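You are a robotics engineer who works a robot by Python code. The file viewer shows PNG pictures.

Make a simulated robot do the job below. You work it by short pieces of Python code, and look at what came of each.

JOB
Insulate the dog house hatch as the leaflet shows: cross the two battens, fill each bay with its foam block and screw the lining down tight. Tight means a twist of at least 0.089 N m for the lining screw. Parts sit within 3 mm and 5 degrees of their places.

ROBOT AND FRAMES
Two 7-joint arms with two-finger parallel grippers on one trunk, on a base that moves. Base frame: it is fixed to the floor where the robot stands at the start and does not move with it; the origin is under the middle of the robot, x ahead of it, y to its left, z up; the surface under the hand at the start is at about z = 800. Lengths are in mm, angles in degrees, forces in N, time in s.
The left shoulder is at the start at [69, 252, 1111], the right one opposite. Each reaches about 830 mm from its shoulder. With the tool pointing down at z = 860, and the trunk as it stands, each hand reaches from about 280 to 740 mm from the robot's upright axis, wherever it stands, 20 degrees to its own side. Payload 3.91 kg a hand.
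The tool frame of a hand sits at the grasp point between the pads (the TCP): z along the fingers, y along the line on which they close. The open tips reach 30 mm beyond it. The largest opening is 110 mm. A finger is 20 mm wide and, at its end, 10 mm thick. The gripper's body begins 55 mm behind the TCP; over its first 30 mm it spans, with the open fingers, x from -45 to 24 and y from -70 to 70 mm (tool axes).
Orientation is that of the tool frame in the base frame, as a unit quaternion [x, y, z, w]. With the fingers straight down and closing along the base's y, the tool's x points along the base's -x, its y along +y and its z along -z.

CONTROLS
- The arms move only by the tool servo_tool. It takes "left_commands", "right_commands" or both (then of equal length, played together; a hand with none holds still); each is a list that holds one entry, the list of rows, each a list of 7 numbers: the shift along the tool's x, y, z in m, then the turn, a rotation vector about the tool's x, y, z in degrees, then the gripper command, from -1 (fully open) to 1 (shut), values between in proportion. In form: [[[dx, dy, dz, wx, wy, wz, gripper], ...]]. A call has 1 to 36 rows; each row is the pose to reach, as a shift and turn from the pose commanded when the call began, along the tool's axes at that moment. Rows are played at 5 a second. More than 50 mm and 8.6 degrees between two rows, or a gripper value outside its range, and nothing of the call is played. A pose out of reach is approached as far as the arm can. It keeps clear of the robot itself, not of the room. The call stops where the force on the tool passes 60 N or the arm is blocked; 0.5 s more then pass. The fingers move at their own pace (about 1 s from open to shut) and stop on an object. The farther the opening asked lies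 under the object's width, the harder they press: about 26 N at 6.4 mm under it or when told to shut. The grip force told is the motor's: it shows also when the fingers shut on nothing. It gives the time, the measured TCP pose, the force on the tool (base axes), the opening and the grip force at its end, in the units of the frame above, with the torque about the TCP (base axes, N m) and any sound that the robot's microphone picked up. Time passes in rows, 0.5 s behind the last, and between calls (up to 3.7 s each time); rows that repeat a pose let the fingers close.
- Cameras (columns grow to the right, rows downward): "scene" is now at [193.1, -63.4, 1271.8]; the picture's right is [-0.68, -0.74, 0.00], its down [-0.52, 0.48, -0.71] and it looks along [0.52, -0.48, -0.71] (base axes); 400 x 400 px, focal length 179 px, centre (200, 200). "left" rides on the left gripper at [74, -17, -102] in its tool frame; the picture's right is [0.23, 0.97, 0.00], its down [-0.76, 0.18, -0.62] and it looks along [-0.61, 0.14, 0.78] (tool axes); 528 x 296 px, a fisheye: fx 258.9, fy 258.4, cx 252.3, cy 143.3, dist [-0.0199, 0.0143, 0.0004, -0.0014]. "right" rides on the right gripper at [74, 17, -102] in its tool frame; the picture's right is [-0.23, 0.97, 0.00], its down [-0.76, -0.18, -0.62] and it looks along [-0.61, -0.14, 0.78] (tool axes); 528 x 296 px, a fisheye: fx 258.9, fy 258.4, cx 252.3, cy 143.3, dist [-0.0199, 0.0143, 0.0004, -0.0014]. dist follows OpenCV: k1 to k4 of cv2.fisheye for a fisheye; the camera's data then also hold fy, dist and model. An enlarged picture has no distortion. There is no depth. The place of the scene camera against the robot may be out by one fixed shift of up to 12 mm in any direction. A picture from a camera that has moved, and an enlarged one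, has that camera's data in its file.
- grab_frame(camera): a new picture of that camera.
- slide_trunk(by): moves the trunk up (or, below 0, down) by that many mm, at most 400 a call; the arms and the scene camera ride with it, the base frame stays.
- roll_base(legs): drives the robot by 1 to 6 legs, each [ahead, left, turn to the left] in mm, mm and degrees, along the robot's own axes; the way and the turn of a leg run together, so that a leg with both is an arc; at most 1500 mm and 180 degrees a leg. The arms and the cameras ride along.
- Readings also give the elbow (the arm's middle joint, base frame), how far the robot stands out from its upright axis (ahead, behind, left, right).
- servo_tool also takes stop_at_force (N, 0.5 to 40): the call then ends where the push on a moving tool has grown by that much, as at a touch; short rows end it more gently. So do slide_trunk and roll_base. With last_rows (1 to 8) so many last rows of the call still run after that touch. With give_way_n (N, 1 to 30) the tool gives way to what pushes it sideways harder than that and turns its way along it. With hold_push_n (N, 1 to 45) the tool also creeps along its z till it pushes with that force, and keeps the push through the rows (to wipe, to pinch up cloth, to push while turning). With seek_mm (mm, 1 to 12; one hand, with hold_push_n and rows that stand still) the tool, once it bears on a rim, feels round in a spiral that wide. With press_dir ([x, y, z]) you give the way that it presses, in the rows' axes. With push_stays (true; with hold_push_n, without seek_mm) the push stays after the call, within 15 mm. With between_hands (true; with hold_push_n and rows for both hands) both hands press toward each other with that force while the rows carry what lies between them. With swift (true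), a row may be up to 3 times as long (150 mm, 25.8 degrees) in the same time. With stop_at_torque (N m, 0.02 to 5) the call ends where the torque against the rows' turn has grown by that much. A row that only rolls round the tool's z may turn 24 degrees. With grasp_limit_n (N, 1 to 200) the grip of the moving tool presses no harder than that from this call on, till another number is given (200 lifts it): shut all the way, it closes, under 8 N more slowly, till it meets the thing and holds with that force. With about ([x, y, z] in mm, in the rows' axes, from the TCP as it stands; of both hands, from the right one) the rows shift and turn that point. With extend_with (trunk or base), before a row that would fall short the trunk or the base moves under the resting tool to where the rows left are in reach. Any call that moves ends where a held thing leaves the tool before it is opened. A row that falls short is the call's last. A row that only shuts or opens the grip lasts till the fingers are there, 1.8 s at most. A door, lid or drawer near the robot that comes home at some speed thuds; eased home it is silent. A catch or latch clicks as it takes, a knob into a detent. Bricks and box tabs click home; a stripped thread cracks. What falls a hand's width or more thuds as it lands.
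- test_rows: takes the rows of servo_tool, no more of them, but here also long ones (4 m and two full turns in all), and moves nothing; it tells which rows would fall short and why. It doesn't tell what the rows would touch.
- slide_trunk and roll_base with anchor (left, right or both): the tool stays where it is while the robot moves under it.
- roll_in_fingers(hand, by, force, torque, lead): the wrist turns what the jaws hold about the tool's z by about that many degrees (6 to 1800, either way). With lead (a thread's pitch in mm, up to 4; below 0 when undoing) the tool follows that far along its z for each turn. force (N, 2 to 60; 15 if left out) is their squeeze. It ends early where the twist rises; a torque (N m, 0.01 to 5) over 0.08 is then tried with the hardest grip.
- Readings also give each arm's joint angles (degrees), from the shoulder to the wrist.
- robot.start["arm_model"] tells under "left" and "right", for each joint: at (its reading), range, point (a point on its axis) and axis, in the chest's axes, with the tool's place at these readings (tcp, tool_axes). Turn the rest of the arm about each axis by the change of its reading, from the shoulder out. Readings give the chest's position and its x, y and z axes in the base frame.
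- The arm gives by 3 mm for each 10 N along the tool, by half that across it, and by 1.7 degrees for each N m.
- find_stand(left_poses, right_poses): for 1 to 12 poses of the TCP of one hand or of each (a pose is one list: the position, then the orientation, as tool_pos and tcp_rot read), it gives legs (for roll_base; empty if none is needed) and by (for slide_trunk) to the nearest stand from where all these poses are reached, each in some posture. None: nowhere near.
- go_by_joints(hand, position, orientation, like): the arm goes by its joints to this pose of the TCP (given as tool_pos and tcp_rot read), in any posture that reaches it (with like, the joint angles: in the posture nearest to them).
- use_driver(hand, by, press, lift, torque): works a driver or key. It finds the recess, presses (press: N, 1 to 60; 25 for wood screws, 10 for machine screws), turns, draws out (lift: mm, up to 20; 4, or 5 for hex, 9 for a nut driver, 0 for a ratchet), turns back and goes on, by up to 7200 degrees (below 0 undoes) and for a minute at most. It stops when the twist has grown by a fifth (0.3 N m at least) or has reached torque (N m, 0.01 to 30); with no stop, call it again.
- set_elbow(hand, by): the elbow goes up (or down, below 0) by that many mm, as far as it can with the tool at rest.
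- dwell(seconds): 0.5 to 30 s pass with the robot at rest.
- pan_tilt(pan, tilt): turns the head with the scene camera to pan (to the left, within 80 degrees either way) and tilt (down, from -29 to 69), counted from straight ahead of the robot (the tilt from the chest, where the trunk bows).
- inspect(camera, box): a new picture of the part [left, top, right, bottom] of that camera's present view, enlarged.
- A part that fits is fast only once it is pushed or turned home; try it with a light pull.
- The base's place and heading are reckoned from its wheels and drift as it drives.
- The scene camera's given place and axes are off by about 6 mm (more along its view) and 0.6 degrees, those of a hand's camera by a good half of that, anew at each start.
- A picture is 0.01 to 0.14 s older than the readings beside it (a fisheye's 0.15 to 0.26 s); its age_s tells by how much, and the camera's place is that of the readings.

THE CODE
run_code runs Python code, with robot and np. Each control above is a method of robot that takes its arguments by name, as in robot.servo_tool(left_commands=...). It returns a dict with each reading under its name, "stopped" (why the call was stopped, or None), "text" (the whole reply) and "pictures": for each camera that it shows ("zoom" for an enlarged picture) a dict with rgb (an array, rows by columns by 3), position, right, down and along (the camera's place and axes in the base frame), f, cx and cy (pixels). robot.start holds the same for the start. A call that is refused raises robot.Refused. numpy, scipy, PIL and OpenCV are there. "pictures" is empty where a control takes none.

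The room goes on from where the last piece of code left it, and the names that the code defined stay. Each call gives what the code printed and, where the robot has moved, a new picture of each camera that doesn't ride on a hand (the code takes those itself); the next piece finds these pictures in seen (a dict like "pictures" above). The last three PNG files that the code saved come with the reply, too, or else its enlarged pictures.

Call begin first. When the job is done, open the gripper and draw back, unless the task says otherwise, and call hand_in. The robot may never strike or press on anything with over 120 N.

Request:
begin()

```text
The code runs in /workdir/runs/start0.
t: 0.0
left_tool_pos: [431.5, -4.7, 1187.5]
left_tcp_rot: [0.0, 1.0, -0.001, -0.001]
left_wrist_force: [0.3, -0.2, 0.5]
left_moment: [0.0, 0.0, -0.01]
left_width: 109.9
left_finger_force: 0.0
left_joint angles: [143.6, 8.6, -74.0, 83.3, -66.4, 110.9, -97.3]
left_elbow: [369.5, 272.6, 1255.9]
right_tool_pos: [367.9, -386.8, 1185.7]
right_tcp_rot: [0.0, 1.0, 0.0, 0.001]
right_wrist_force: [-0.4, 0.7, 0.1]
right_moment: [0.02, -0.01, 0.01]
right_width: 110.0
right_finger_force: 0.2
right_joint angles: [27.6, 123.1, 27.5, 108.9, 130.1, -99.7, 31.2]
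right_elbow: [100.8, -524.2, 1303.7]
trunk travel left (down, up): [-375.0, 139.0]
robot x, y, heading: [-1.7, 0.8, 0.0]
stands out: [480.0, 300.0, 342.0, 604.0]
chest position: [50.9, 0.3, 1122.0]
chest axes: [[0.8749, 0.0, -0.4843], [0.0, 1.0, 0.0], [0.4843, 0.0, 0.8749]]
head pan, tilt: [-42.5, 45.1]
at 0 s; pictures: scene
```

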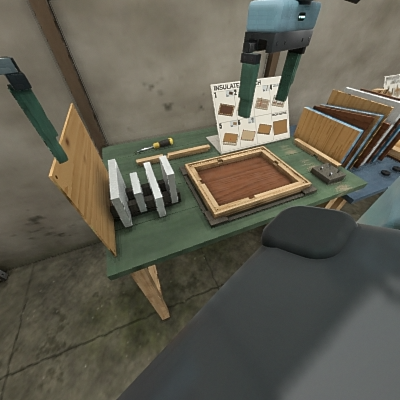

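```python
from PIL import Image
import json
print({k:(v if k not in('pictures',) else None) for k,v in robot.start.items() if k!='text'})
s=robot.start['pictures']['scene']
print({k:v for k,v in s.items() if k!='rgb'})
r=robot.inspect(camera='scene',box=[205,70,300,165])
print(r['text'])
z=r['pictures']['zoom']
print({k:v for k,v in z.items() if k!='rgb'}, z['rgb'].shape)
r=robot.inspect(camera='scene',box=[170,125,350,245])
r=robot.inspect(camera='scene',box=[40,100,220,260])
```

```text
{'stopped': None, 't': 0.0, 'left_tool_pos': [431.5, -4.7, 1187.5], 'left_tcp_rot': [0.0, 1.0, -0.001, -0.001], 'left_wrist_force': [0.3, -0.2, 0.5], 'left_moment': [0.0, 0.0, -0.01], 'left_width': 109.9, 'left_finger_force': 0.0, 'left_joint angles': [143.6, 8.6, -74.0, 83.3, -66.4, 110.9, -97.3], 'left_elbow': [369.5, 272.6, 1255.9], 'right_tool_pos': [367.9, -386.8, 1185.7], 'right_tcp_rot': [0.0, 1.0, 0.0, 0.001], 'right_wrist_force': [-0.4, 0.7, 0.1], 'right_moment': [0.02, -0.01, 0.01], 'right_width': 110.0, 'right_finger_force': 0.2, 'right_joint angles': [27.6, 123.1, 27.5, 108.9, 130.1, -99.7, 31.2], 'right_elbow': [100.8, -524.2, 1303.7], 'trunk travel left (down, up)': [-375.0, 139.0], 'robot x, y, heading': [-1.7, 0.8, 0.0], 'stands out': [480.0, 300.0, 342.0, 604.0], 'chest position': [50.9, 0.3, 1122.0], 'chest axes': [[0.8749, 0.0, -0.4843], [0.0, 1.0, 0.0], [0.4843, 0.0, 0.8749]], 'head pan, tilt': [-42.5, 45.1], 'pictures': None, 'arm_model': {'left': {'at': [143.65, 8.58, -73.99, 83.29, -66.43, 110.88, -97.34], 'range': [[-66.0, 170.0], [-23.0, 147.0], [-147.0, 147.0], [2.0, 144.0], [-164.0, 164.0], [-115.0, 115.0], [-172.0, 172.0]], 'point': [[20.0, 182.0, 0.0], [20.0, 252.0, 0.0], [78.5, 266.9, 79.5], [210.9, 273.1, 273.4], [222.2, 189.8, 332.5], [208.1, -3.7, 409.9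], [234.7, -3.7, 361.7]], 'axis': [[0.0, -1.0, 0.0], [-0.8054, 0.0, 0.5927], [-0.5861, -0.1492, -0.7964], [0.7985, -0.2727, -0.5366], [0.0677, 0.9265, -0.3701], [0.8676, 0.1286, 0.4804], [-0.4845, 0.0003, 0.8748]], 'slides': [False, False, False, False, False, False, False], 'tcp': [300.2, -3.8, 243.6], 'tool_axes': [[-0.8748, -0.0008, -0.4845], [-0.0006, 1.0, -0.0006], [0.4845, -0.0003, -0.8748]]}, 'right': {'at': [27.64, 123.11, 27.51, 108.9, 130.12, -99.71, 31.17], 'range': [[-66.0, 170.0], [-23.0, 147.0], [-147.0, 147.0], [2.0, 144.0], [-164.0, 164.0], [-115.0, 115.0], [-172.0, 172.0]], 'point': [[20.0, -182.0, 0.0], [20.0, -252.0, 0.0], [-5.3, -335.6, 48.3], [-46.1, -523.2, 183.7], [17.0, -494.4, 259.5], [154.0, -387.8, 375.8], [180.6, -387.8, 327.7]], 'axis': [[0.0, -1.0, 0.0], [-0.8859, 0.0, -0.4639], [-0.2534, -0.8376, 0.4839], [-0.7539, 0.4845, 0.4438], [0.6556, 0.5101, 0.5568], [0.4526, -0.8557, 0.251], [0.4853, 0.0002, -0.8744]], 'slides': [False, False, False, False, False, False, False], 'tcp': [246.2, -387.8, 209.7], 'tool_axes': [[-0.8744, 0.0, -0.4853], [-0.0001, 1.0, 0.0001], [0.4853, 0.0002, -0.8744]]}}}
{'position': array([ 193.1,  -63.4, 1271.8]), 'right': array([-0.676 , -0.7369,  0.    ]), 'down': array([-0.5224,  0.4792, -0.7053]), 'along': array([ 0.5197, -0.4768, -0.7089]), 'f': 179.1, 'cx': 200.0, 'cy': 200.0, 'age_s': 0.051}
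4.21 times; it has an f, cx and cy of its own
{'position': array([ 193.1,  -63.4, 1271.8]), 'right': array([-0.676 , -0.7369,  0.    ]), 'down': array([-0.5224,  0.4792, -0.7053]), 'along': array([ 0.5197, -0.4768, -0.7089]), 'f': 754.2, 'cx': -21.1, 'cy': 547.4, 'age_s': 0.051} (400, 400, 3)
at 0 s; pictures: 002_zoom.png, 003_zoom.png, 004_zoom.png
```

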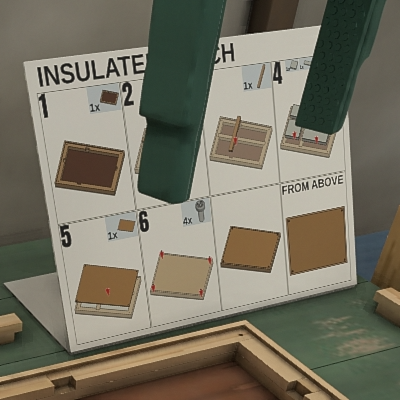

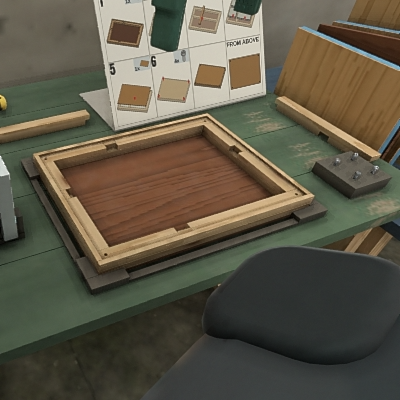

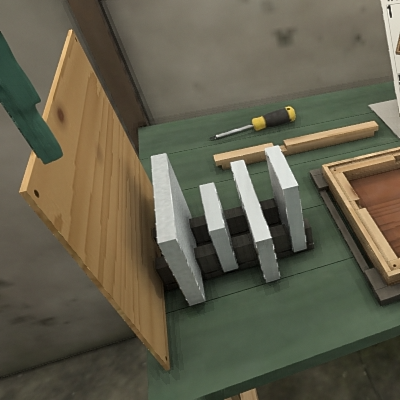

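```python
import cv2
from scipy.spatial.transform import Rotation as Rot
np.set_printoptions(precision=2,suppress=True,linewidth=150)
def ray(p,u,v):
    if 'dist' in p and p.get('dist') is not None and np.any(p['dist']):
        K=np.array([[p['f'],0,p['cx']],[0,p.get('fy',p['f']),p['cy']],[0,0,1.]])
        xy=cv2.fisheye.undistortPoints(np.array([[[u,v]]],float),K,np.array(p['dist'],float))[0,0]
    else:
        xy=np.array([(u-p['cx'])/p['f'],(v-p['cy'])/p['f']])
    d=np.array(p['right'])*xy[0]+np.array(p['down'])*xy[1]+np.array(p['along'])
    return np.array(p['position'],float),d/np.linalg.norm(d)
def onz(p,u,v,z):
    o,d=ray(p,u,v); return o+d*(z-o[2])/d[2]
def proj(p,P):
    P=np.atleast_2d(np.array(P,float))-np.array(p['position'])
    c=np.stack([P@np.array(p['right']),P@np.array(p['down']),P@np.array(p['along'])],1)
    if 'dist' in p and p.get('dist') is not None and np.any(p['dist']):
        K=np.array([[p['f'],0,p['cx']],[0,p.get('fy',p['f']),p['cy']],[0,0,1.]])
        return cv2.fisheye.distortPoints((c[:,:2]/c[:,2:])[None],K,np.array(p['dist'],float))[0]
    return c[:,:2]/c[:,2:]*p['f']+np.array([p['cx'],p['cy']])
def tri(obs):
    A=np.zeros((3,3));b=np.zeros(3);R=[]
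    for p,u,v in obs:
        o,d=ray(p,u,v);M=np.eye(3)-np.outer(d,d);A+=M;b+=M@o;R.append((o,M))
    X=np.linalg.solve(A,b)
    return X,[round(float(np.linalg.norm(M@(X-o))),2) for o,M in R]
def save(p,name,scale=1):
    im=Image.fromarray(p['rgb'] if isinstance(p,dict) else p)
    if scale!=1: im=im.resize((int(im.width*scale),int(im.height*scale)),Image.BICUBIC)
    im.save(name)
def grab(c):
    return robot.grab_frame(camera=c)['pictures'][c]
def zoom(c,box):
    return robot.inspect(camera=c,box=box)['pictures']['zoom']
for n,(u,v) in dict(tFL=(107,277),tFR=(366,185),tBL=(103,148),fr1=(184,165),fr2=(263,147),fr3=(311,182),fr4=(215,211),screw=(329,173),drv=(160,144),batA0=(136,162),batA1=(209,148),batB0=(295,141),batB1=(341,166),lin0=(116,255),leaf0=(221,153),leaf1=(290,138),foam=(128,227),foam4=(176,202)).items():
    print(n,onz(s,u,v,800),onz(s,u,v,825))
L=grab('left');R=grab('right')
print({k:v for k,v in L.items() if k!='rgb'})
save(L,'L.png',2);save(R,'R.png',2)
```

```text
tFL [494.29 -11.25 800.  ] [478.33 -14.02 825.  ]
tFR [ 147.28 -934.6   800.  ] [ 149.71 -888.43  825.  ]
tBL [1164.07 -266.33  800.  ] [1112.62 -255.57  825.  ]
fr1 [ 756.7 -480.3  800. ] [ 726.83 -458.21  825.  ]
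fr2 [ 604.83 -891.4   800.  ] [ 583.01 -847.53  825.  ]
fr3 [ 306.42 -789.32  800.  ] [ 300.41 -750.86  825.  ]
fr4 [ 463.43 -382.7   800.  ] [ 449.1  -365.78  825.  ]
screw [ 280.44 -908.86  800.  ] [ 275.81 -864.06  825.  ]
drv [ 998.82 -509.78  800.  ] [ 956.13 -486.12  825.  ]
batA0 [ 928.82 -329.27  800.  ] [ 889.84 -315.18  825.  ]
batA1 [ 789.64 -674.5   800.  ] [ 758.03 -642.11  825.  ]
batB0 [  522.99 -1078.7    800.  ] [  505.51 -1024.9    825.  ]
batB1 [  264.22 -1005.27   800.  ] [ 260.45 -955.36  825.  ]
lin0 [537.88 -55.26 800.  ] [519.61 -55.69 825.  ]
leaf0 [ 713.28 -683.95  800.  ] [ 685.72 -651.06  825.  ]
leaf1 [  559.42 -1091.77   800.  ] [  540.01 -1037.28   825.  ]
foam [ 605.57 -126.09  800.  ] [ 583.71 -122.77  825.  ]
foam4 [ 590.97 -308.72  800.  ] [ 569.88 -295.72  825.  ]
{'position': array([ 358.8,  -20.9, 1289.3]), 'right': array([-0.23,  0.97, -0.  ]), 'down': array([0.76, 0.18, 0.62]), 'along': array([ 0.61,  0.14, -0.78]), 'f': 258.9, 'cx': 252.3, 'cy': 143.3, 'fy': 258.4, 'dist': array([-0.02,  0.01,  0.  , -0.  ]), 'model': 'fisheye', 'age_s': 0.188}
at 0 s; pictures: L.png, R.png
```

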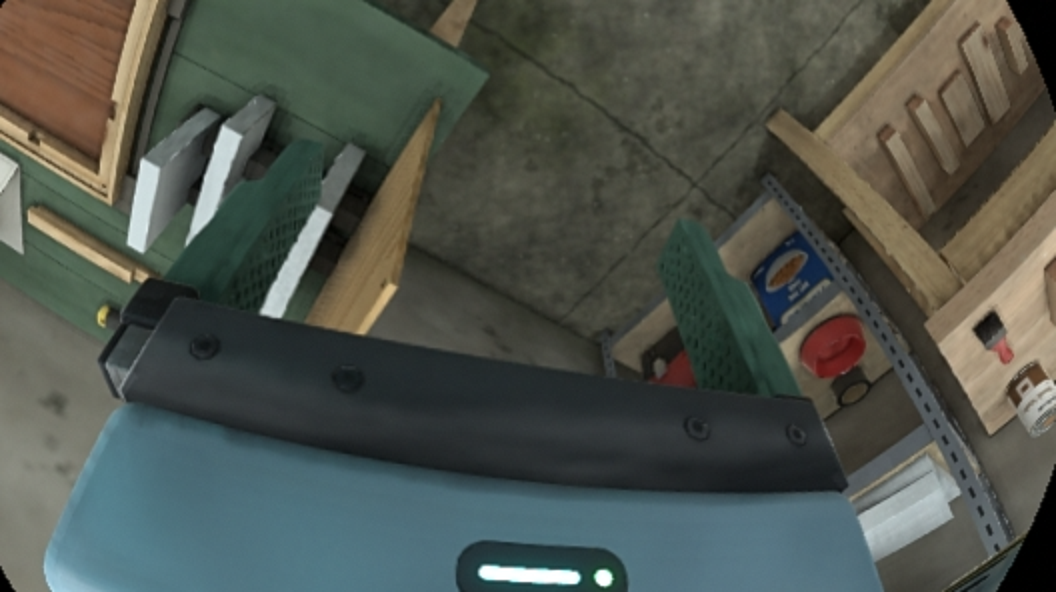

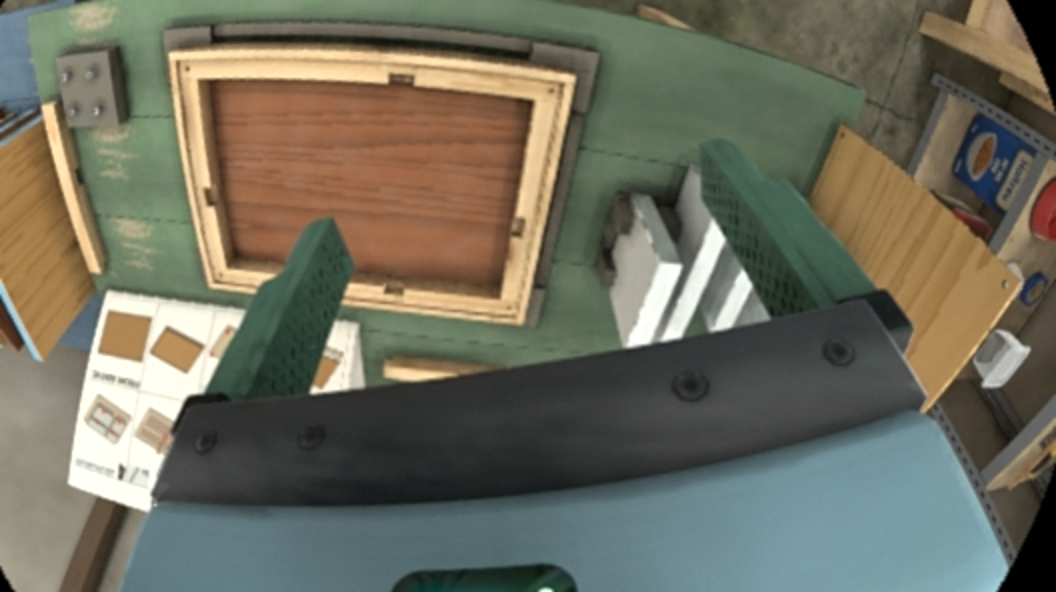

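```python
print(tri([(s,107,277),(L,489/2,75/2),(R,865/2,92/2)]))
print('fr near-left',tri([(s,215,211),(R,576/2,73/2)]))
print('fr far-left',tri([(s,184,165),(R,525/2,322/2),(L,112/2,200/2)]))
print('fr far-right',tri([(s,263,147),(R,208/2,285/2)]))
print('fr near-right',tri([(s,311,182),(R,169/2,51/2)]))
print('lin top near',tri([(s,49,176),(R,1022/2,282/2),(L,395/2,287/2)]))
print('lin bot near',tri([(s,116,255),(R,842/2,126/2),(L,438/2,99/2)]))
r=robot.pan_tilt(pan=-20,tilt=35)
print(r['text'])
```

```text
(array([488.1 ,  -8.86, 809.85]), [3.46, 3.13, 0.4])
fr near-left (array([ 418.1 , -335.74,  870.41]), [4.7, 4.7])
fr far-left (array([ 689.97, -434.8 ,  847.2 ]), [6.67, 3.16, 8.19])
fr far-right (array([ 549.34, -790.99,  857.21]), [5.11, 5.11])
fr near-right (array([ 285.23, -670.06,  878.72]), [2.66, 2.66])
lin top near (array([ 519.88,  -38.99, 1098.88]), [1.81, 0.76, 1.75])
lin bot near (array([517.24, -51.48, 827.83]), [4.27, 1.08, 4.35])
t: 1.3
left_tool_pos: [431.5, -4.7, 1187.5]
left_tcp_rot: [0.0, 1.0, -0.001, -0.001]
left_wrist_force: [0.2, -0.2, -0.3]
left_moment: [0.01, -0.01, 0.02]
left_width: 109.9
left_finger_force: 0.1
left_joint angles: [143.6, 8.6, -74.0, 83.3, -66.4, 110.9, -97.3]
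left_elbow: [369.5, 272.6, 1255.9]
right_tool_pos: [367.9, -386.8, 1185.6]
right_tcp_rot: [0.0, 1.0, 0.0, 0.001]
right_wrist_force: [-0.2, 0.0, -0.5]
right_moment: [-0.01, 0.0, -0.02]
right_width: 110.0
right_finger_force: 0.1
right_joint angles: [27.6, 123.1, 27.5, 108.9, 130.1, -99.7, 31.2]
right_elbow: [100.8, -524.2, 1303.7]
trunk travel left (down, up): [-375.0, 139.0]
robot x, y, heading: [-1.7, 0.8, 0.0]
stands out: [480.0, 300.0, 342.0, 604.0]
chest position: [50.9, 0.3, 1122.0]
chest axes: [[0.8749, 0.0, -0.4843], [0.0, 1.0, 0.0], [0.4843, 0.0, 0.8749]]
head pan, tilt: [-20.0, 35.1]
at 1 s; pictures: scene
```

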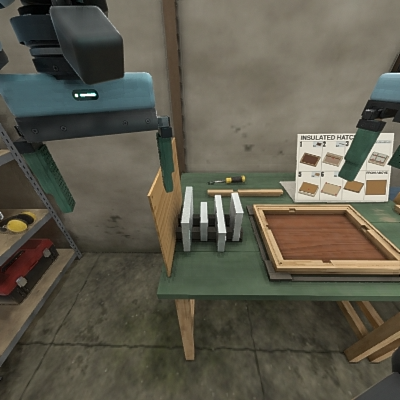

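```python
r=robot.pan_tilt(pan=-75,tilt=40); a=r['pictures'].get('scene') or grab('scene'); save(a,'a.png',2)
r=robot.pan_tilt(pan=-30,tilt=68); b=r['pictures'].get('scene') or grab('scene'); save(b,'b.png',2)
r=robot.pan_tilt(pan=50,tilt=45); c=r['pictures'].get('scene') or grab('scene'); save(c,'c.png',2)
print(b['along'],b['position'])
```

```text
[ 0.33 -0.21 -0.92] [ 179.5  -34.3 1241.2]
at 7 s; pictures: scene, a.png, b.png, c.png
```

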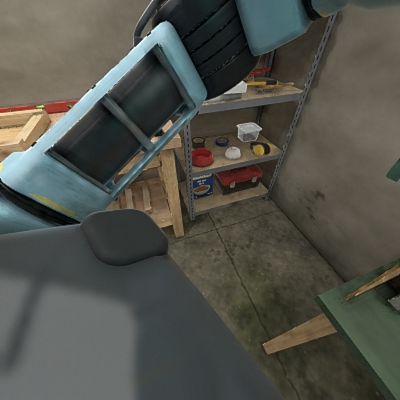

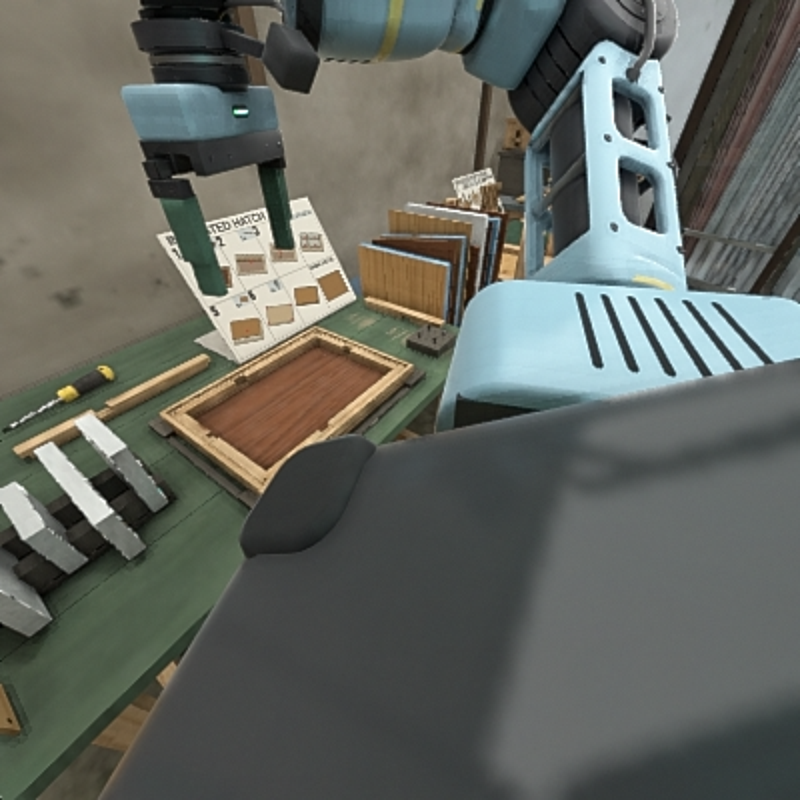

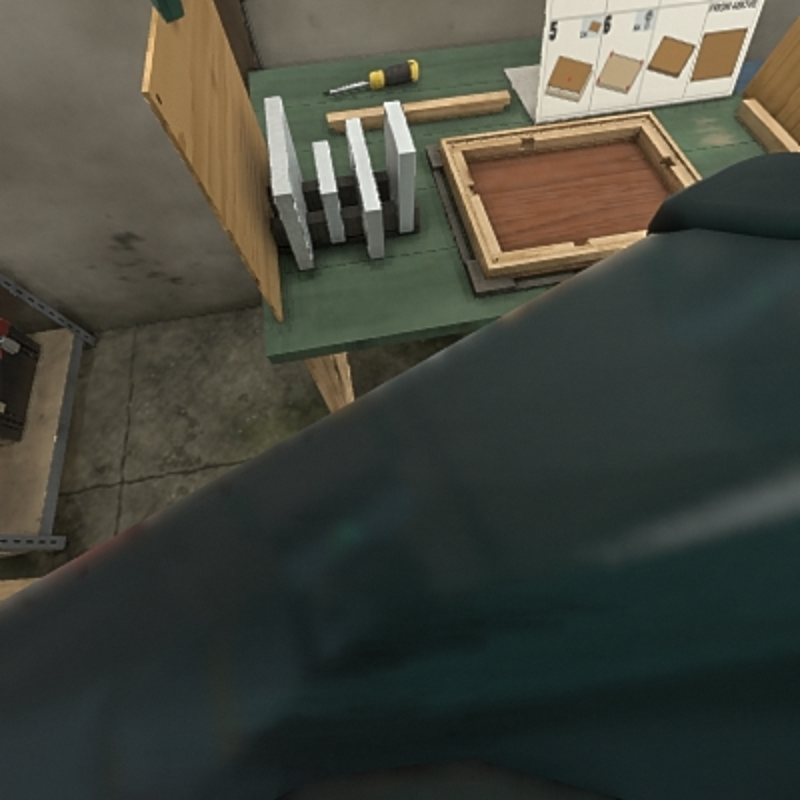

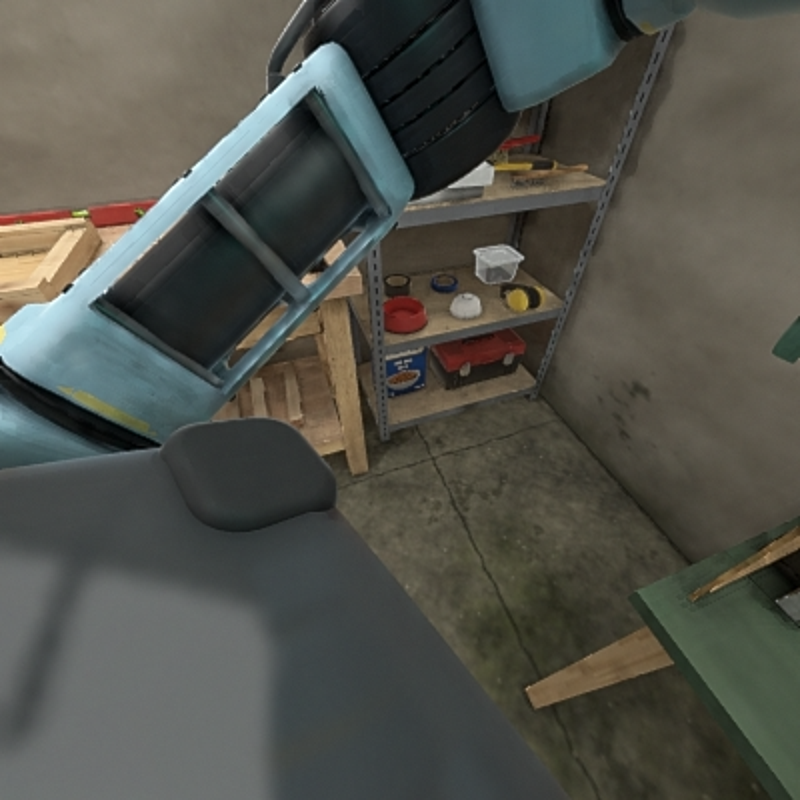

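```python
last={}
def upd(r):
    global last
    for k,v in r.items():
        if k not in('pictures','text'): last[k]=v
    return r
def brief(r,hands=('left','right')):
    out=f"t={r.get('t')} stopped={r.get('stopped')}"
    for h in hands:
        if h+'_tool_pos' in r:
            out+=f"\n {h}: pos={r[h+'_tool_pos']} rot={r[h+'_tcp_rot']} F={r[h+'_wrist_force']} M={r[h+'_moment']} w={r[h+'_width']} ff={r[h+'_finger_force']}"
    known=('t:','left_','right_','trunk travel','robot x','stands out','chest','head pan')
    ex=[l for l in r['text'].split('\n') if not l.startswith(known)]
    if ex: out+='\n  * '+' | '.join(ex)
    print(out)
r=upd(robot.roll_base(legs=[[0,0,-20.6]]))
print(r['text'])
r=upd(robot.pan_tilt(pan=-55,tilt=50)); a=grab('scene'); save(a,'a.png',2)
R=grab('right');save(R,'R.png',2)
```

```text
t: 8.2
left_tool_pos: [405.1, -151.1, 1188.6]
left_tcp_rot: [0.173, 0.985, 0.0, 0.0]
left_wrist_force: [0.4, 0.3, -1.0]
left_moment: [0.01, -0.02, -0.03]
left_width: 109.9
left_finger_force: 0.1
left_joint angles: [143.7, 8.6, -74.0, 83.3, -66.4, 110.9, -97.3]
left_elbow: [438.4, 128.0, 1257.3]
right_tool_pos: [212.2, -490.4, 1184.3]
right_tcp_rot: [0.173, 0.985, 0.0, 0.001]
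right_wrist_force: [0.5, 0.8, 0.0]
right_moment: [0.01, 0.02, 0.01]
right_width: 110.0
right_finger_force: 0.1
right_joint angles: [27.7, 123.1, 27.5, 108.9, 130.1, -99.7, 31.2]
right_elbow: [-87.3, -525.8, 1303.5]
trunk travel left (down, up): [-375.0, 139.0]
robot x, y, heading: [-2.1, 1.7, -20.0]
stands out: [480.0, 299.0, 343.0, 603.0]
chest position: [48.8, -17.3, 1121.1]
chest axes: [[0.8217, -0.3, -0.4845], [0.3428, 0.9394, -0.0002], [0.4552, -0.1659, 0.8748]]
head pan, tilt: [50.0, 45.1]
at 10 s; pictures: scene, a.png, R.png
```

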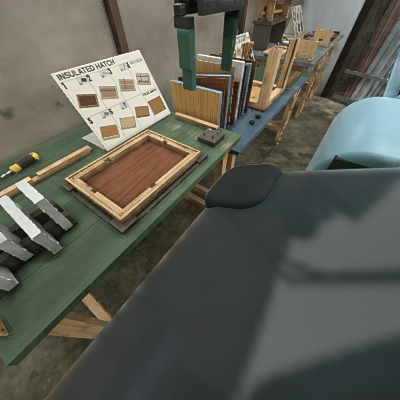

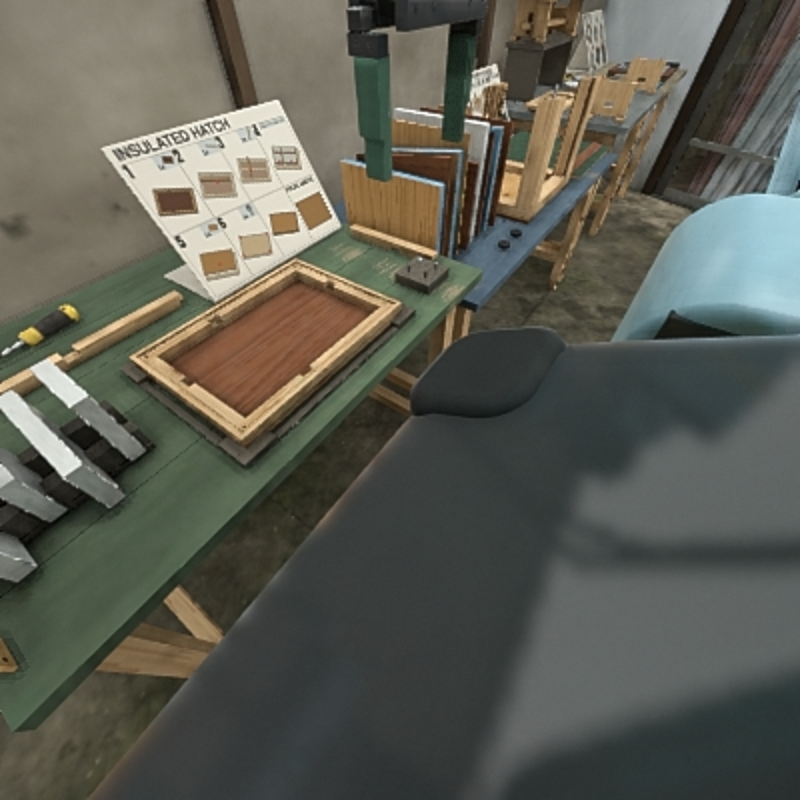

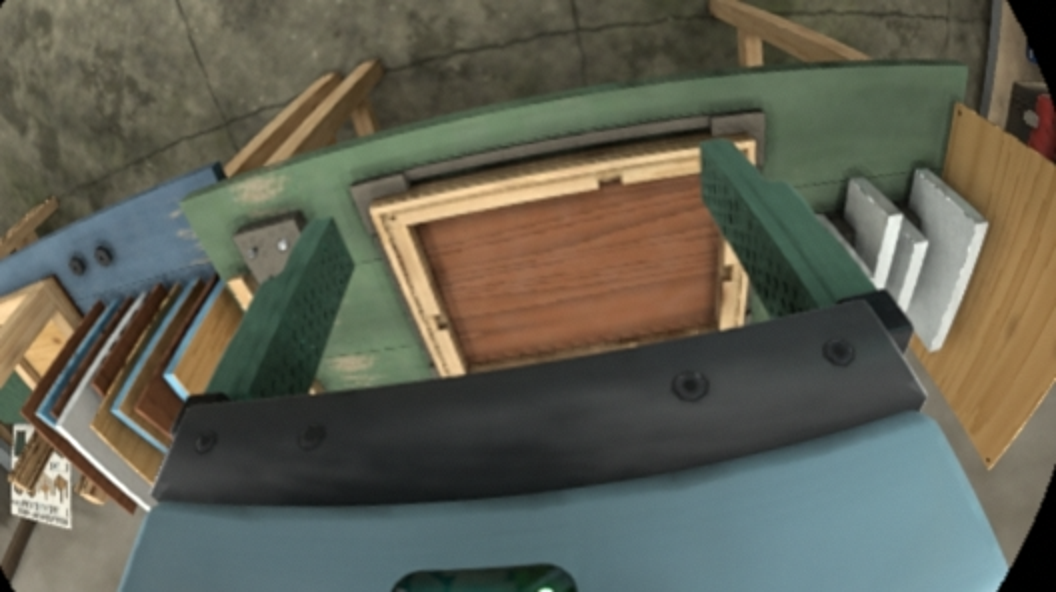

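```python
TH=-20.3
def Rz(a): return Rot.from_euler('z',a,degrees=True).as_matrix()
def toT(P): return np.array(P,float)@Rz(TH)
def toB(P): return np.array(P,float)@Rz(TH).T
print('feet',toT(onz(R,712/2,5/2,0)),toT(onz(R,375/2,62/2,0)),toT(onz(R,330/2,75/2,0)))
print('edge',toT(onz(R,966/2,66/2,810)),toT(onz(R,181/2,202/2,810)))
r=upd(robot.roll_base(legs=[[0,-250,0]]));brief(r); print(r['robot x, y, heading'])
r=upd(robot.pan_tilt(pan=-10,tilt=35)); s1=grab('scene'); save(s1,'a.png',2)
```

```text
feet [531.54 109.54   0.  ] [ 513.14 -754.77    0.  ] [ 509.49 -882.01    0.  ]
edge [459.   160.49 810.  ] [ 451.95 -803.13  810.  ]
t=13.1 stopped=None
 left: pos=[320.9, -386.4, 1187.5] rot=[0.172, 0.985, 0.001, 0.001] F=[0.4, 0.7, 0.0] M=[0.03, 0.02, 0.01] w=109.9 ff=0.1
 right: pos=[131.8, -727.4, 1185.1] rot=[0.171, 0.985, 0.001, 0.001] F=[0.6, 0.2, -0.2] M=[0.0, -0.02, -0.02] w=110.0 ff=0.0
[-86.0, -235.0, -19.6]
at 15 s; pictures: scene, a.png
```

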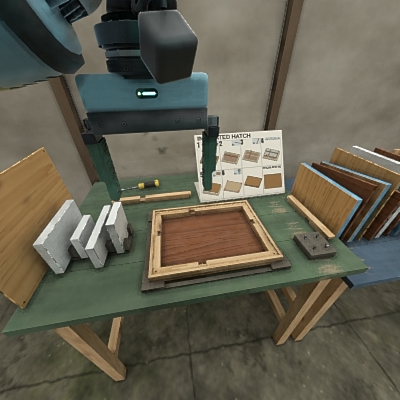

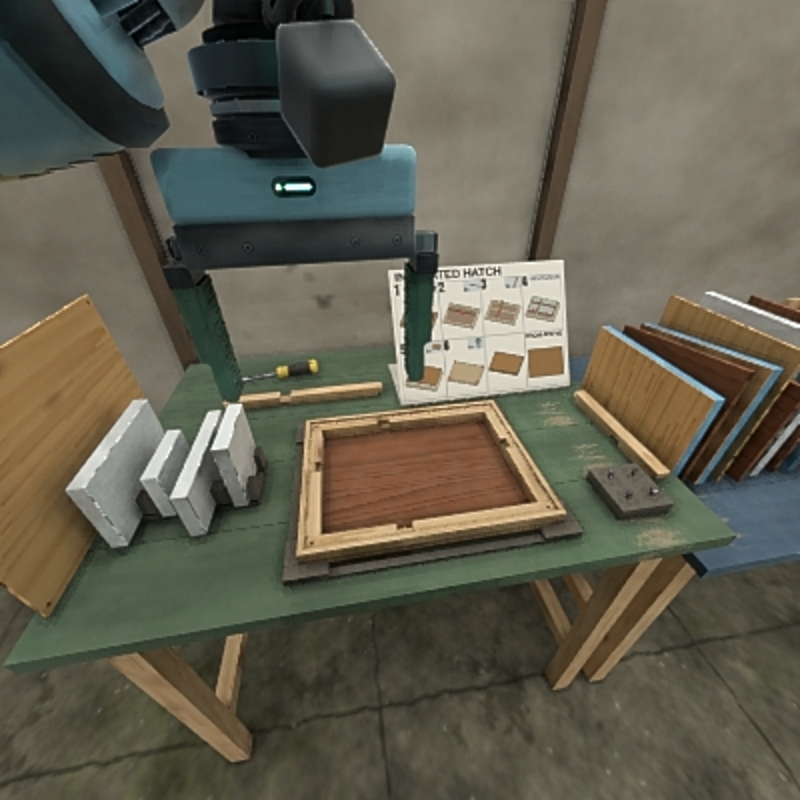

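```python
D0=np.diag([-1.,1,-1])
def Rx(a): return Rot.from_euler('x',a,degrees=True).as_matrix()
def Ry(a): return Rot.from_euler('y',a,degrees=True).as_matrix()
def down(yaw=0,pitch=0,roll=0):
    # in T frame. pitch>0: fingers lean toward the tool's -x side (outward)
    return Rz(yaw)@Ry(-pitch)@Rx(roll)@D0
grip={'left':-1.,'right':-1.}
def pose(h):
    return toT(last[h+'_tool_pos']), Rz(TH).T@Rot.from_quat(last[h+'_tcp_rot']).as_matrix()
def gw(w): return float(np.clip(1-2*w/110.,-1,1))
def mkrows(h,wps,step=35,astep=7,g=None,hold=0,p0=None):
    P0,R0=pose(h) if p0 is None else p0
    rows=[];Pc,Rc=P0,R0
    g=grip[h] if g is None else g
    for P,Rm in wps:
        P=np.array(P,float); Rm=Rc if Rm is None else Rm
        rv=Rot.from_matrix(Rc.T@Rm).as_rotvec()
        n=max(1,int(np.ceil(max(np.linalg.norm(P-Pc)/step,np.degrees(np.linalg.norm(rv))/astep))))
        for i in range(1,n+1):
            Pi=Pc+(P-Pc)*i/n; Ri=Rc@Rot.from_rotvec(rv*i/n).as_matrix()
            rows.append([float(x) for x in list(R0.T@(Pi-P0)/1000)+list(Rot.from_matrix(R0.T@Ri).as_rotvec(degrees=True))+[g]])
        Pc,Rc=P,Rm
    rows+= [rows[-1]]*hold
    return rows
def rep(h,r=None):
    P,Rm=pose(h)
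    e=Rot.from_matrix(Rm@D0.T).as_euler('ZYX',degrees=True)
    out=f"{h} T={P.round(1)} yaw={e[0]:.1f} pitch={-e[1]:.1f} roll={e[2]:.1f} F={toT(last[h+'_wrist_force']).round(1)} M={toT(last[h+'_moment']).round(2)} w={last[h+'_width']} ff={last[h+'_finger_force']} t={last['t']}"
    if r is not None:
        if r.get('stopped'): out+=f" STOP={r['stopped']}"
        known=('t:','left_','right_','trunk travel','robot x','stands out','chest','head pan')
        ex=[l for l in r['text'].split('\n') if not l.startswith(known)]
        if ex: out+='\n  * '+' | '.join(ex)
    print(out)
def test(h,wps):
    rows=mkrows(h,wps,step=100,astep=30)
    r=robot.test_rows(**{h+'_commands':[rows[:36]]}); print('test',h,r['text']); return r
def path(h,wps,step=35,astep=7,g=None,hold=0,quiet=False,**kw):
    if g is not None: grip[h]=g
    rows=mkrows(h,wps,step,astep,None,hold)
    assert len(rows)<=36,len(rows)
    r=upd(robot.servo_tool(**{h+'_commands':[rows]},**kw))
    if not quiet or r.get('stopped'): rep(h,r)
    return r
def move(h,P=None,Rm=None,**kw):
    if P is None:P=pose(h)[0]
    return path(h,[(P,Rm)],**kw)
def rel(h,d,**kw):
    return move(h,pose(h)[0]+np.array(d,float),**kw)
def setg(h,g,n=1,**kw):
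    grip[h]=g
    r=upd(robot.servo_tool(**{h+'_commands':[[[0,0,0,0,0,0,g]]*n]},**kw)); rep(h,r); return r
def onzT(p,u,v,z): return toT(onz(p,u,v,z))
def triT(obs):
    X,e=tri(obs); return toT(X).round(1),e
def projT(p,P): return proj(p,toB(P))
def base():
    x,y,hd=last['robot x, y, heading']; return toT([x,y,0])[:2].round(1),round(hd-TH,2)
rep('left');rep('right');print(base())
test('left',[([400,-20,1200],down(0))])
r=move('left',[400,-20,1200],down(0))
r=upd(robot.pan_tilt(pan=-20,tilt=25)); s2=grab('scene')
c=projT(s2,[[900,-470,920]]);print(c)
z=zoom('scene',[140,150,260,270])
```

```text
left T=[ 433.9 -249.5 1188.1] yaw=0.5 pitch=0.1 roll=0.0 F=[-0.1 -1.3  1.1] M=[-0.03 -0.   -0.01] w=109.9 ff=0.0 t=14.6
right T=[ 375.  -635.1 1184.8] yaw=0.6 pitch=0.1 roll=0.0 F=[ 0.4 -0.1 -0.1] M=[-0.03 -0.01  0.01] w=110.0 ff=0.2 t=14.6
(array([   0.8, -249.8]), 0.7)
test left every row is in reach
left T=[ 399.3  -23.6 1197.2] yaw=0.0 pitch=-0.3 roll=0.2 F=[-0.5  0.1  0.1] M=[-0.    0.01  0.  ] w=109.9 ff=0.0 t=16.5
  * left joints allow a turn about the tool's z of: [60.0, -290.0]
[[188.73 213.2 ]]
at 18 s; pictures: scene, 029_zoom.png
```

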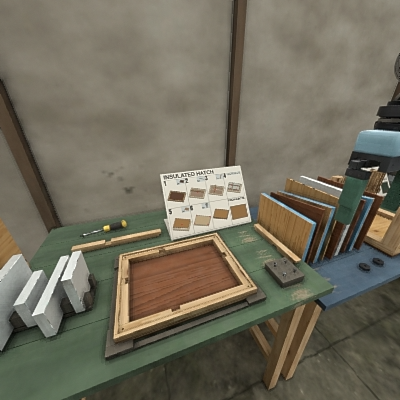

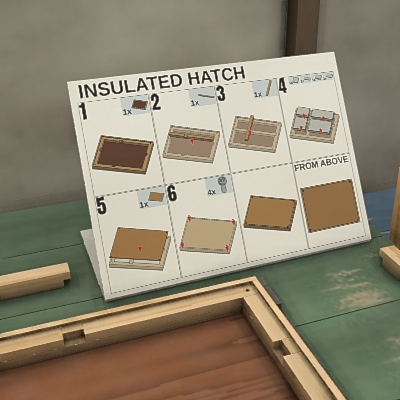

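```python
z1=zoom('scene',[160,165,210,215]); z2=zoom('scene',[200,160,250,210]); z3=zoom('scene',[165,200,215,245])
save(z1,'a.png',2);save(z2,'b.png',2);save(z3,'c.png',2)
```

```text
at 18 s; pictures: a.png, b.png, c.png
```

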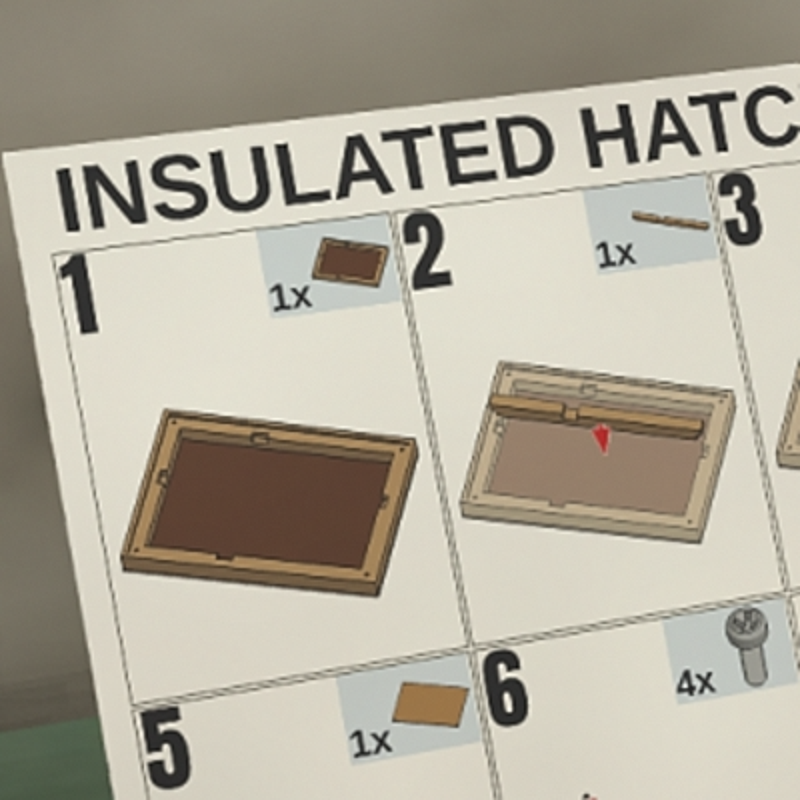

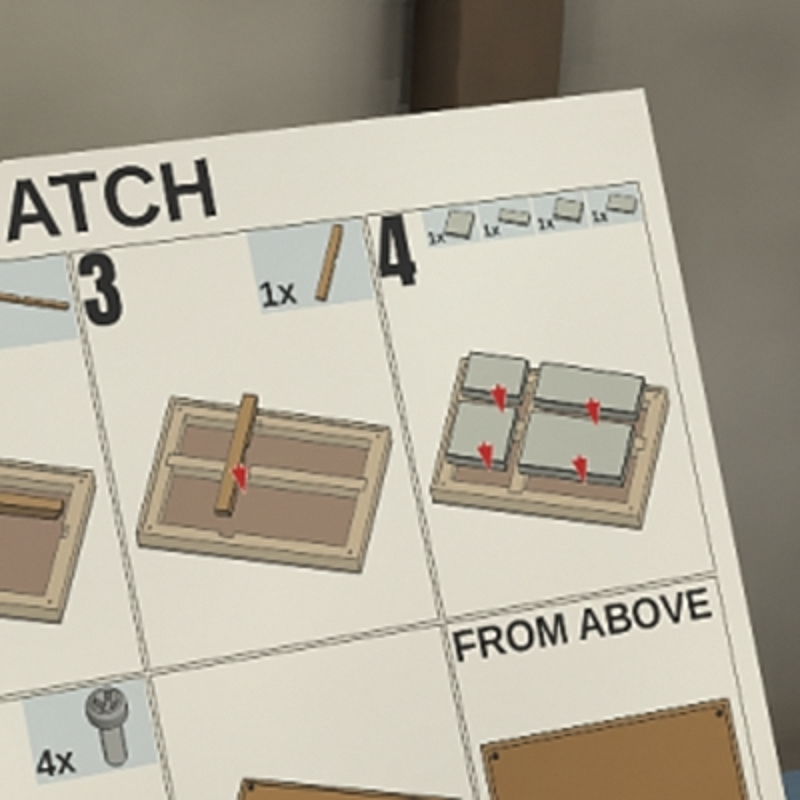

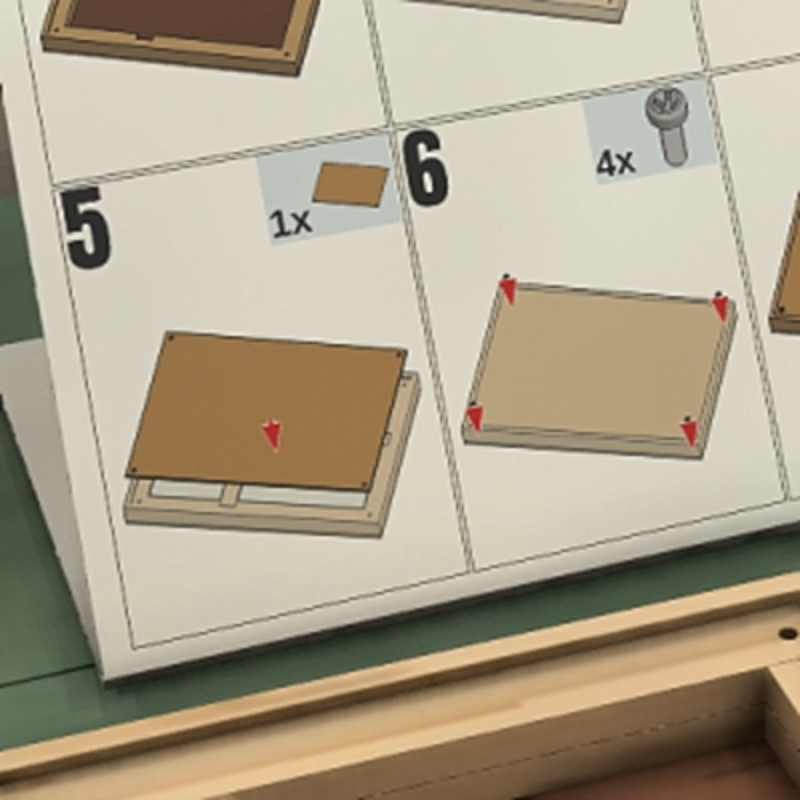

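```python
z1=zoom('scene',[65,190,165,290]); z2=zoom('scene',[245,210,315,290]); z3=zoom('scene',[100,210,270,380])
save(z1,'a.png',2);save(z2,'b.png',2);save(z3,'c.png',2)
zz=[z1,z2,z3]
```

```text
at 18 s; pictures: a.png, b.png, c.png
```

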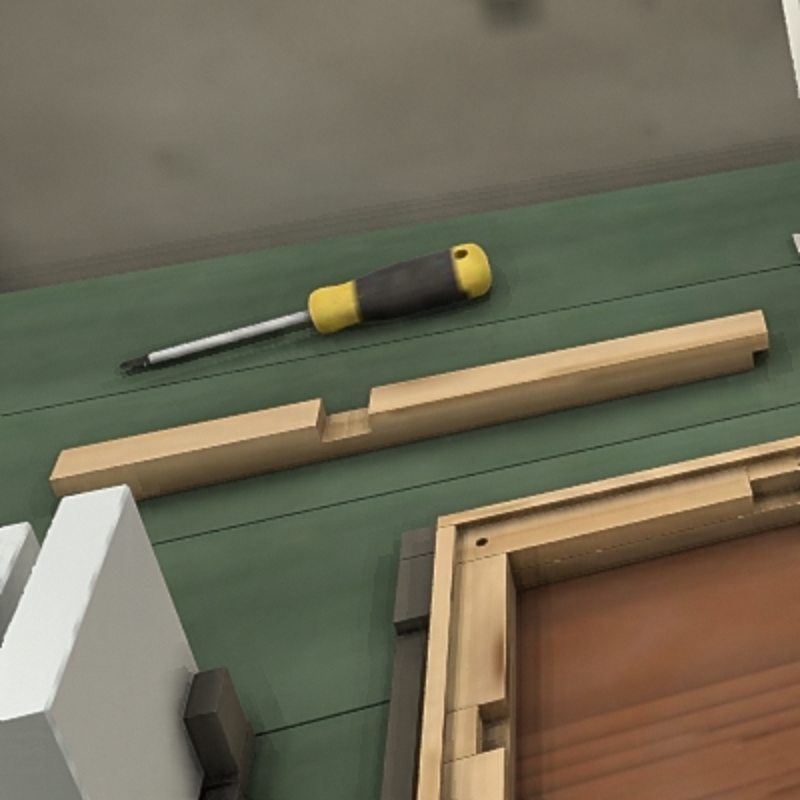

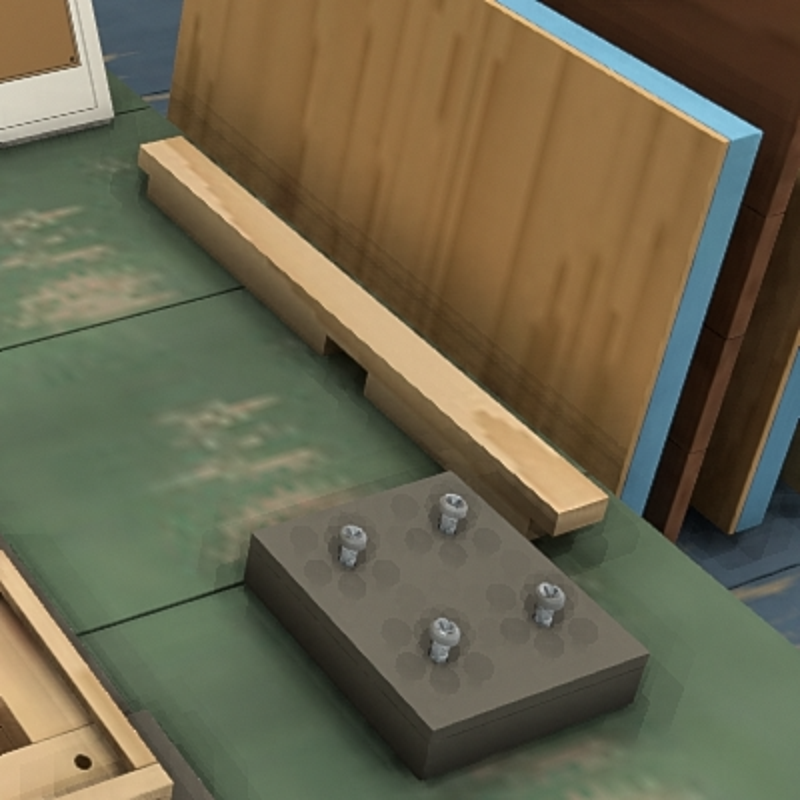

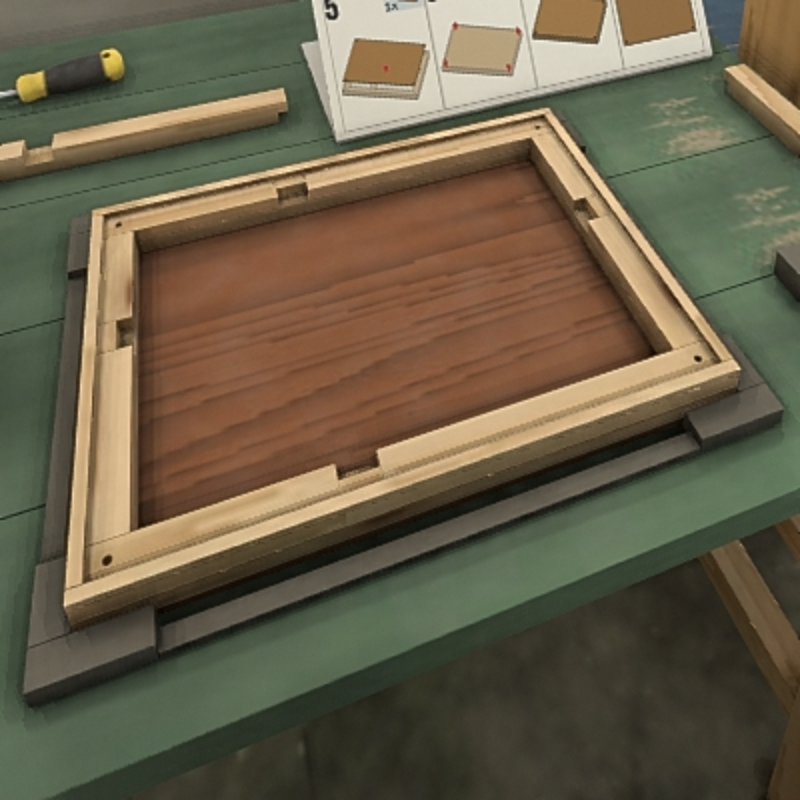

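```python
z1,z2,z3=zz
for n,p,u,v,z in [('drvtip',z1,122,370,813),('drvend',z1,490,268,825),('LB left',z1,55,465,830),('LB right',z1,765,322,830),('LB notch',z1,346,406,830),
 ('SB far',z2,160,141,830),('SB near',z2,580,506,830),('SB notch',z2,345,345,820),('s1',z2,353,535,840),('s2',z2,452,502,840),('s3',z2,444,627,840),('s4',z2,550,592,840),
 ('hNL',z3,107,560,848),('hFL',z3,118,224,848),('hFR',z3,537,127,848),('hNR',z3,698,358,848),('pL',z3,133,332,848),('pR',z3,580,212,848),('pN',z3,356,456,848),('pF',z3,294,192,848)]:
    print(n,onzT(p,u/2,v/2,z))
def pq(P,Rm): return [float(x) for x in list(toB(P))+list(Rot.from_matrix(Rz(TH)@Rm).as_quat())]
print(robot.find_stand(left_poses=[pq([900,-150,830],down(90)),pq([680,-350,850],down(90))])['text'])
print(robot.find_stand(left_poses=[pq([900,-150,830],down(-90)),pq([680,-350,850],down(-90))])['text'])
print(robot.find_stand(left_poses=[pq([1010,-130,830],down(-90))])['text'])
```

```text
drvtip [1043.55    6.06  813.  ]
drvend [1067.5 -192.2  825. ]
LB left [936.7    8.99 830.  ]
LB right [ 943.81 -344.6   830.  ]
LB notch [ 939.73 -123.58  830.  ]
SB far [ 840.7  -793.33  830.  ]
SB near [ 580.96 -790.7   830.  ]
SB notch [ 693.63 -782.53  820.  ]
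s1 [ 589.32 -693.71  840.  ]
s2 [ 590.47 -738.33  840.  ]
s3 [ 545.9  -693.73  840.  ]
s4 [ 545.93 -738.57  840.  ]
hNL [ 533.06 -197.32  848.  ]
hFL [ 786.86 -196.84  848.  ]
hFR [ 791.91 -547.76  848.  ]
hNR [ 535.99 -547.61  848.  ]
pL [ 677.1  -208.53  848.  ]
pR [ 680.85 -535.77  848.  ]
pN [ 544.85 -328.4   848.  ]
pF [ 778.23 -329.3   848.  ]
legs: [[375.0, 0.0, 0.0]]
by: 0.0
legs: [[375.0, 0.0, 0.0]]
by: 0.0
legs: [[375.0, -75.0, 0.0], [0.0, 0.0, -15.0]]
by: 0.0
at 18 s; pictures: scene
```

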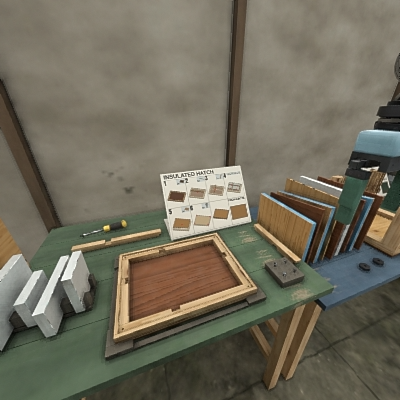

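```python
test('right',[([300,-750,1100],down(110))])
test('right',[([300,-750,1100],down(60))])
test('left',[([330,200,1200],down(-120))])
```

```text
test right every row is in reach
test right every row is in reach
test left left hand would fall short: row 3, 4, 5 (row 3: joint 6, 7 at its end (1 is at the shoulder); short by 46.0 mm and 24.0 degrees; another posture of the arm reaches the last pose; with extend_with the robot looks for a place from which the rows are in reach)
at 18 s; pictures: scene
```

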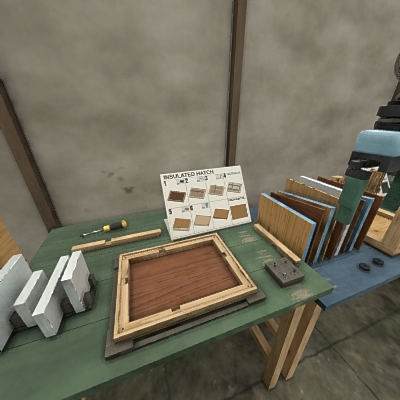

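```python
r=move('right',[300,-750,1150],down(110))
R=grab('right');save(R,'R.png',2);print(r['stands out'],r['right_joint angles'])
```

```text
right T=[ 298.2 -749.4 1149.6] yaw=110.1 pitch=0.2 roll=0.0 F=[-0.4  0.4  0.4] M=[0.01 0.   0.  ] w=110.0 ff=0.0 t=21.2
  * right joints allow a turn about the tool's z of: [280.0, -80.0]
[448.0, 300.0, 541.0, 612.0] [64.6, 121.6, -14.8, 112.5, 123.7, -101.1, -97.7]
at 21 s; pictures: scene, R.png
```

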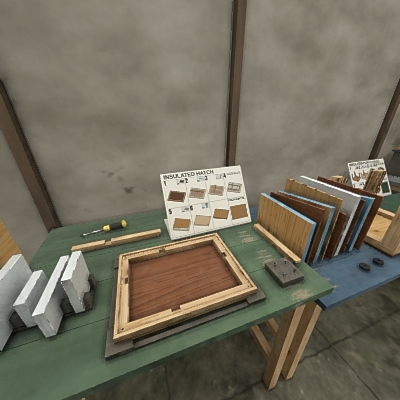

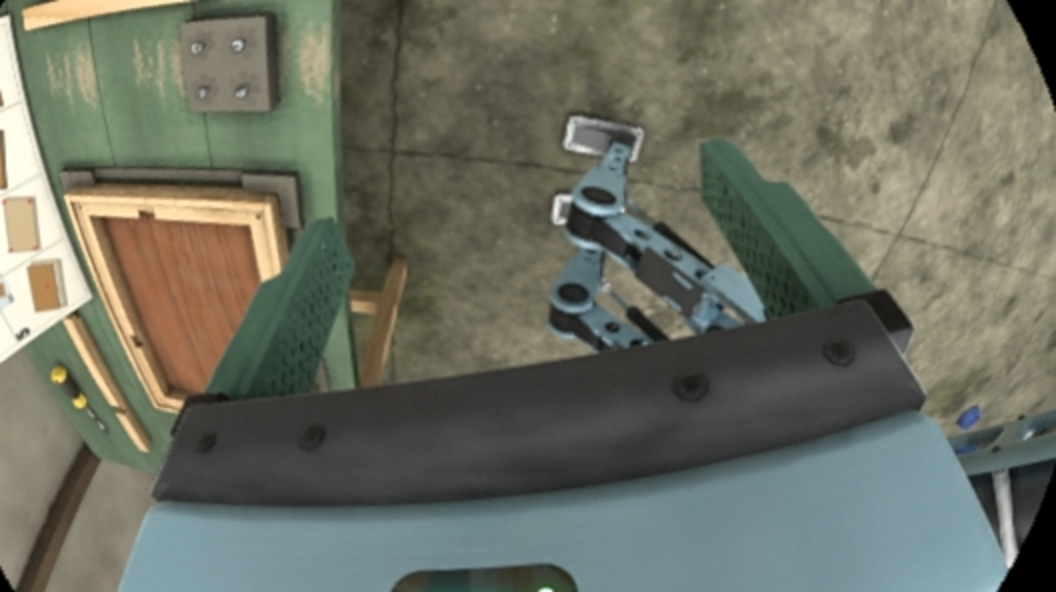

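```python
R0=R
print('foot toe',onzT(R,570/2,130/2,10),'heel',onzT(R,642/2,140/2,10))
test('right',[([300,-700,1100],down(105,35))])
r=move('right',[300,-700,1100],down(105,35))
R=grab('right');save(R,'R.png',2);print(r['stands out'],r['right_joint angles'])
```

```text
foot toe [  81.47 -365.91   10.  ] heel [-112.61 -369.85   10.  ]
test right every row is in reach
right T=[ 302.2 -702.7 1100. ] yaw=104.5 pitch=34.8 roll=0.2 F=[-0.2  0.7 -0.8] M=[-0.04  0.01  0.  ] w=110.0 ff=0.1 t=22.9
  * right joints allow a turn about the tool's z of: [290.0, -90.0]
[448.0, 299.0, 541.0, 649.0] [68.4, 113.0, -29.9, 108.5, 145.3, -98.9, -93.4]
at 23 s; pictures: scene, R.png
```

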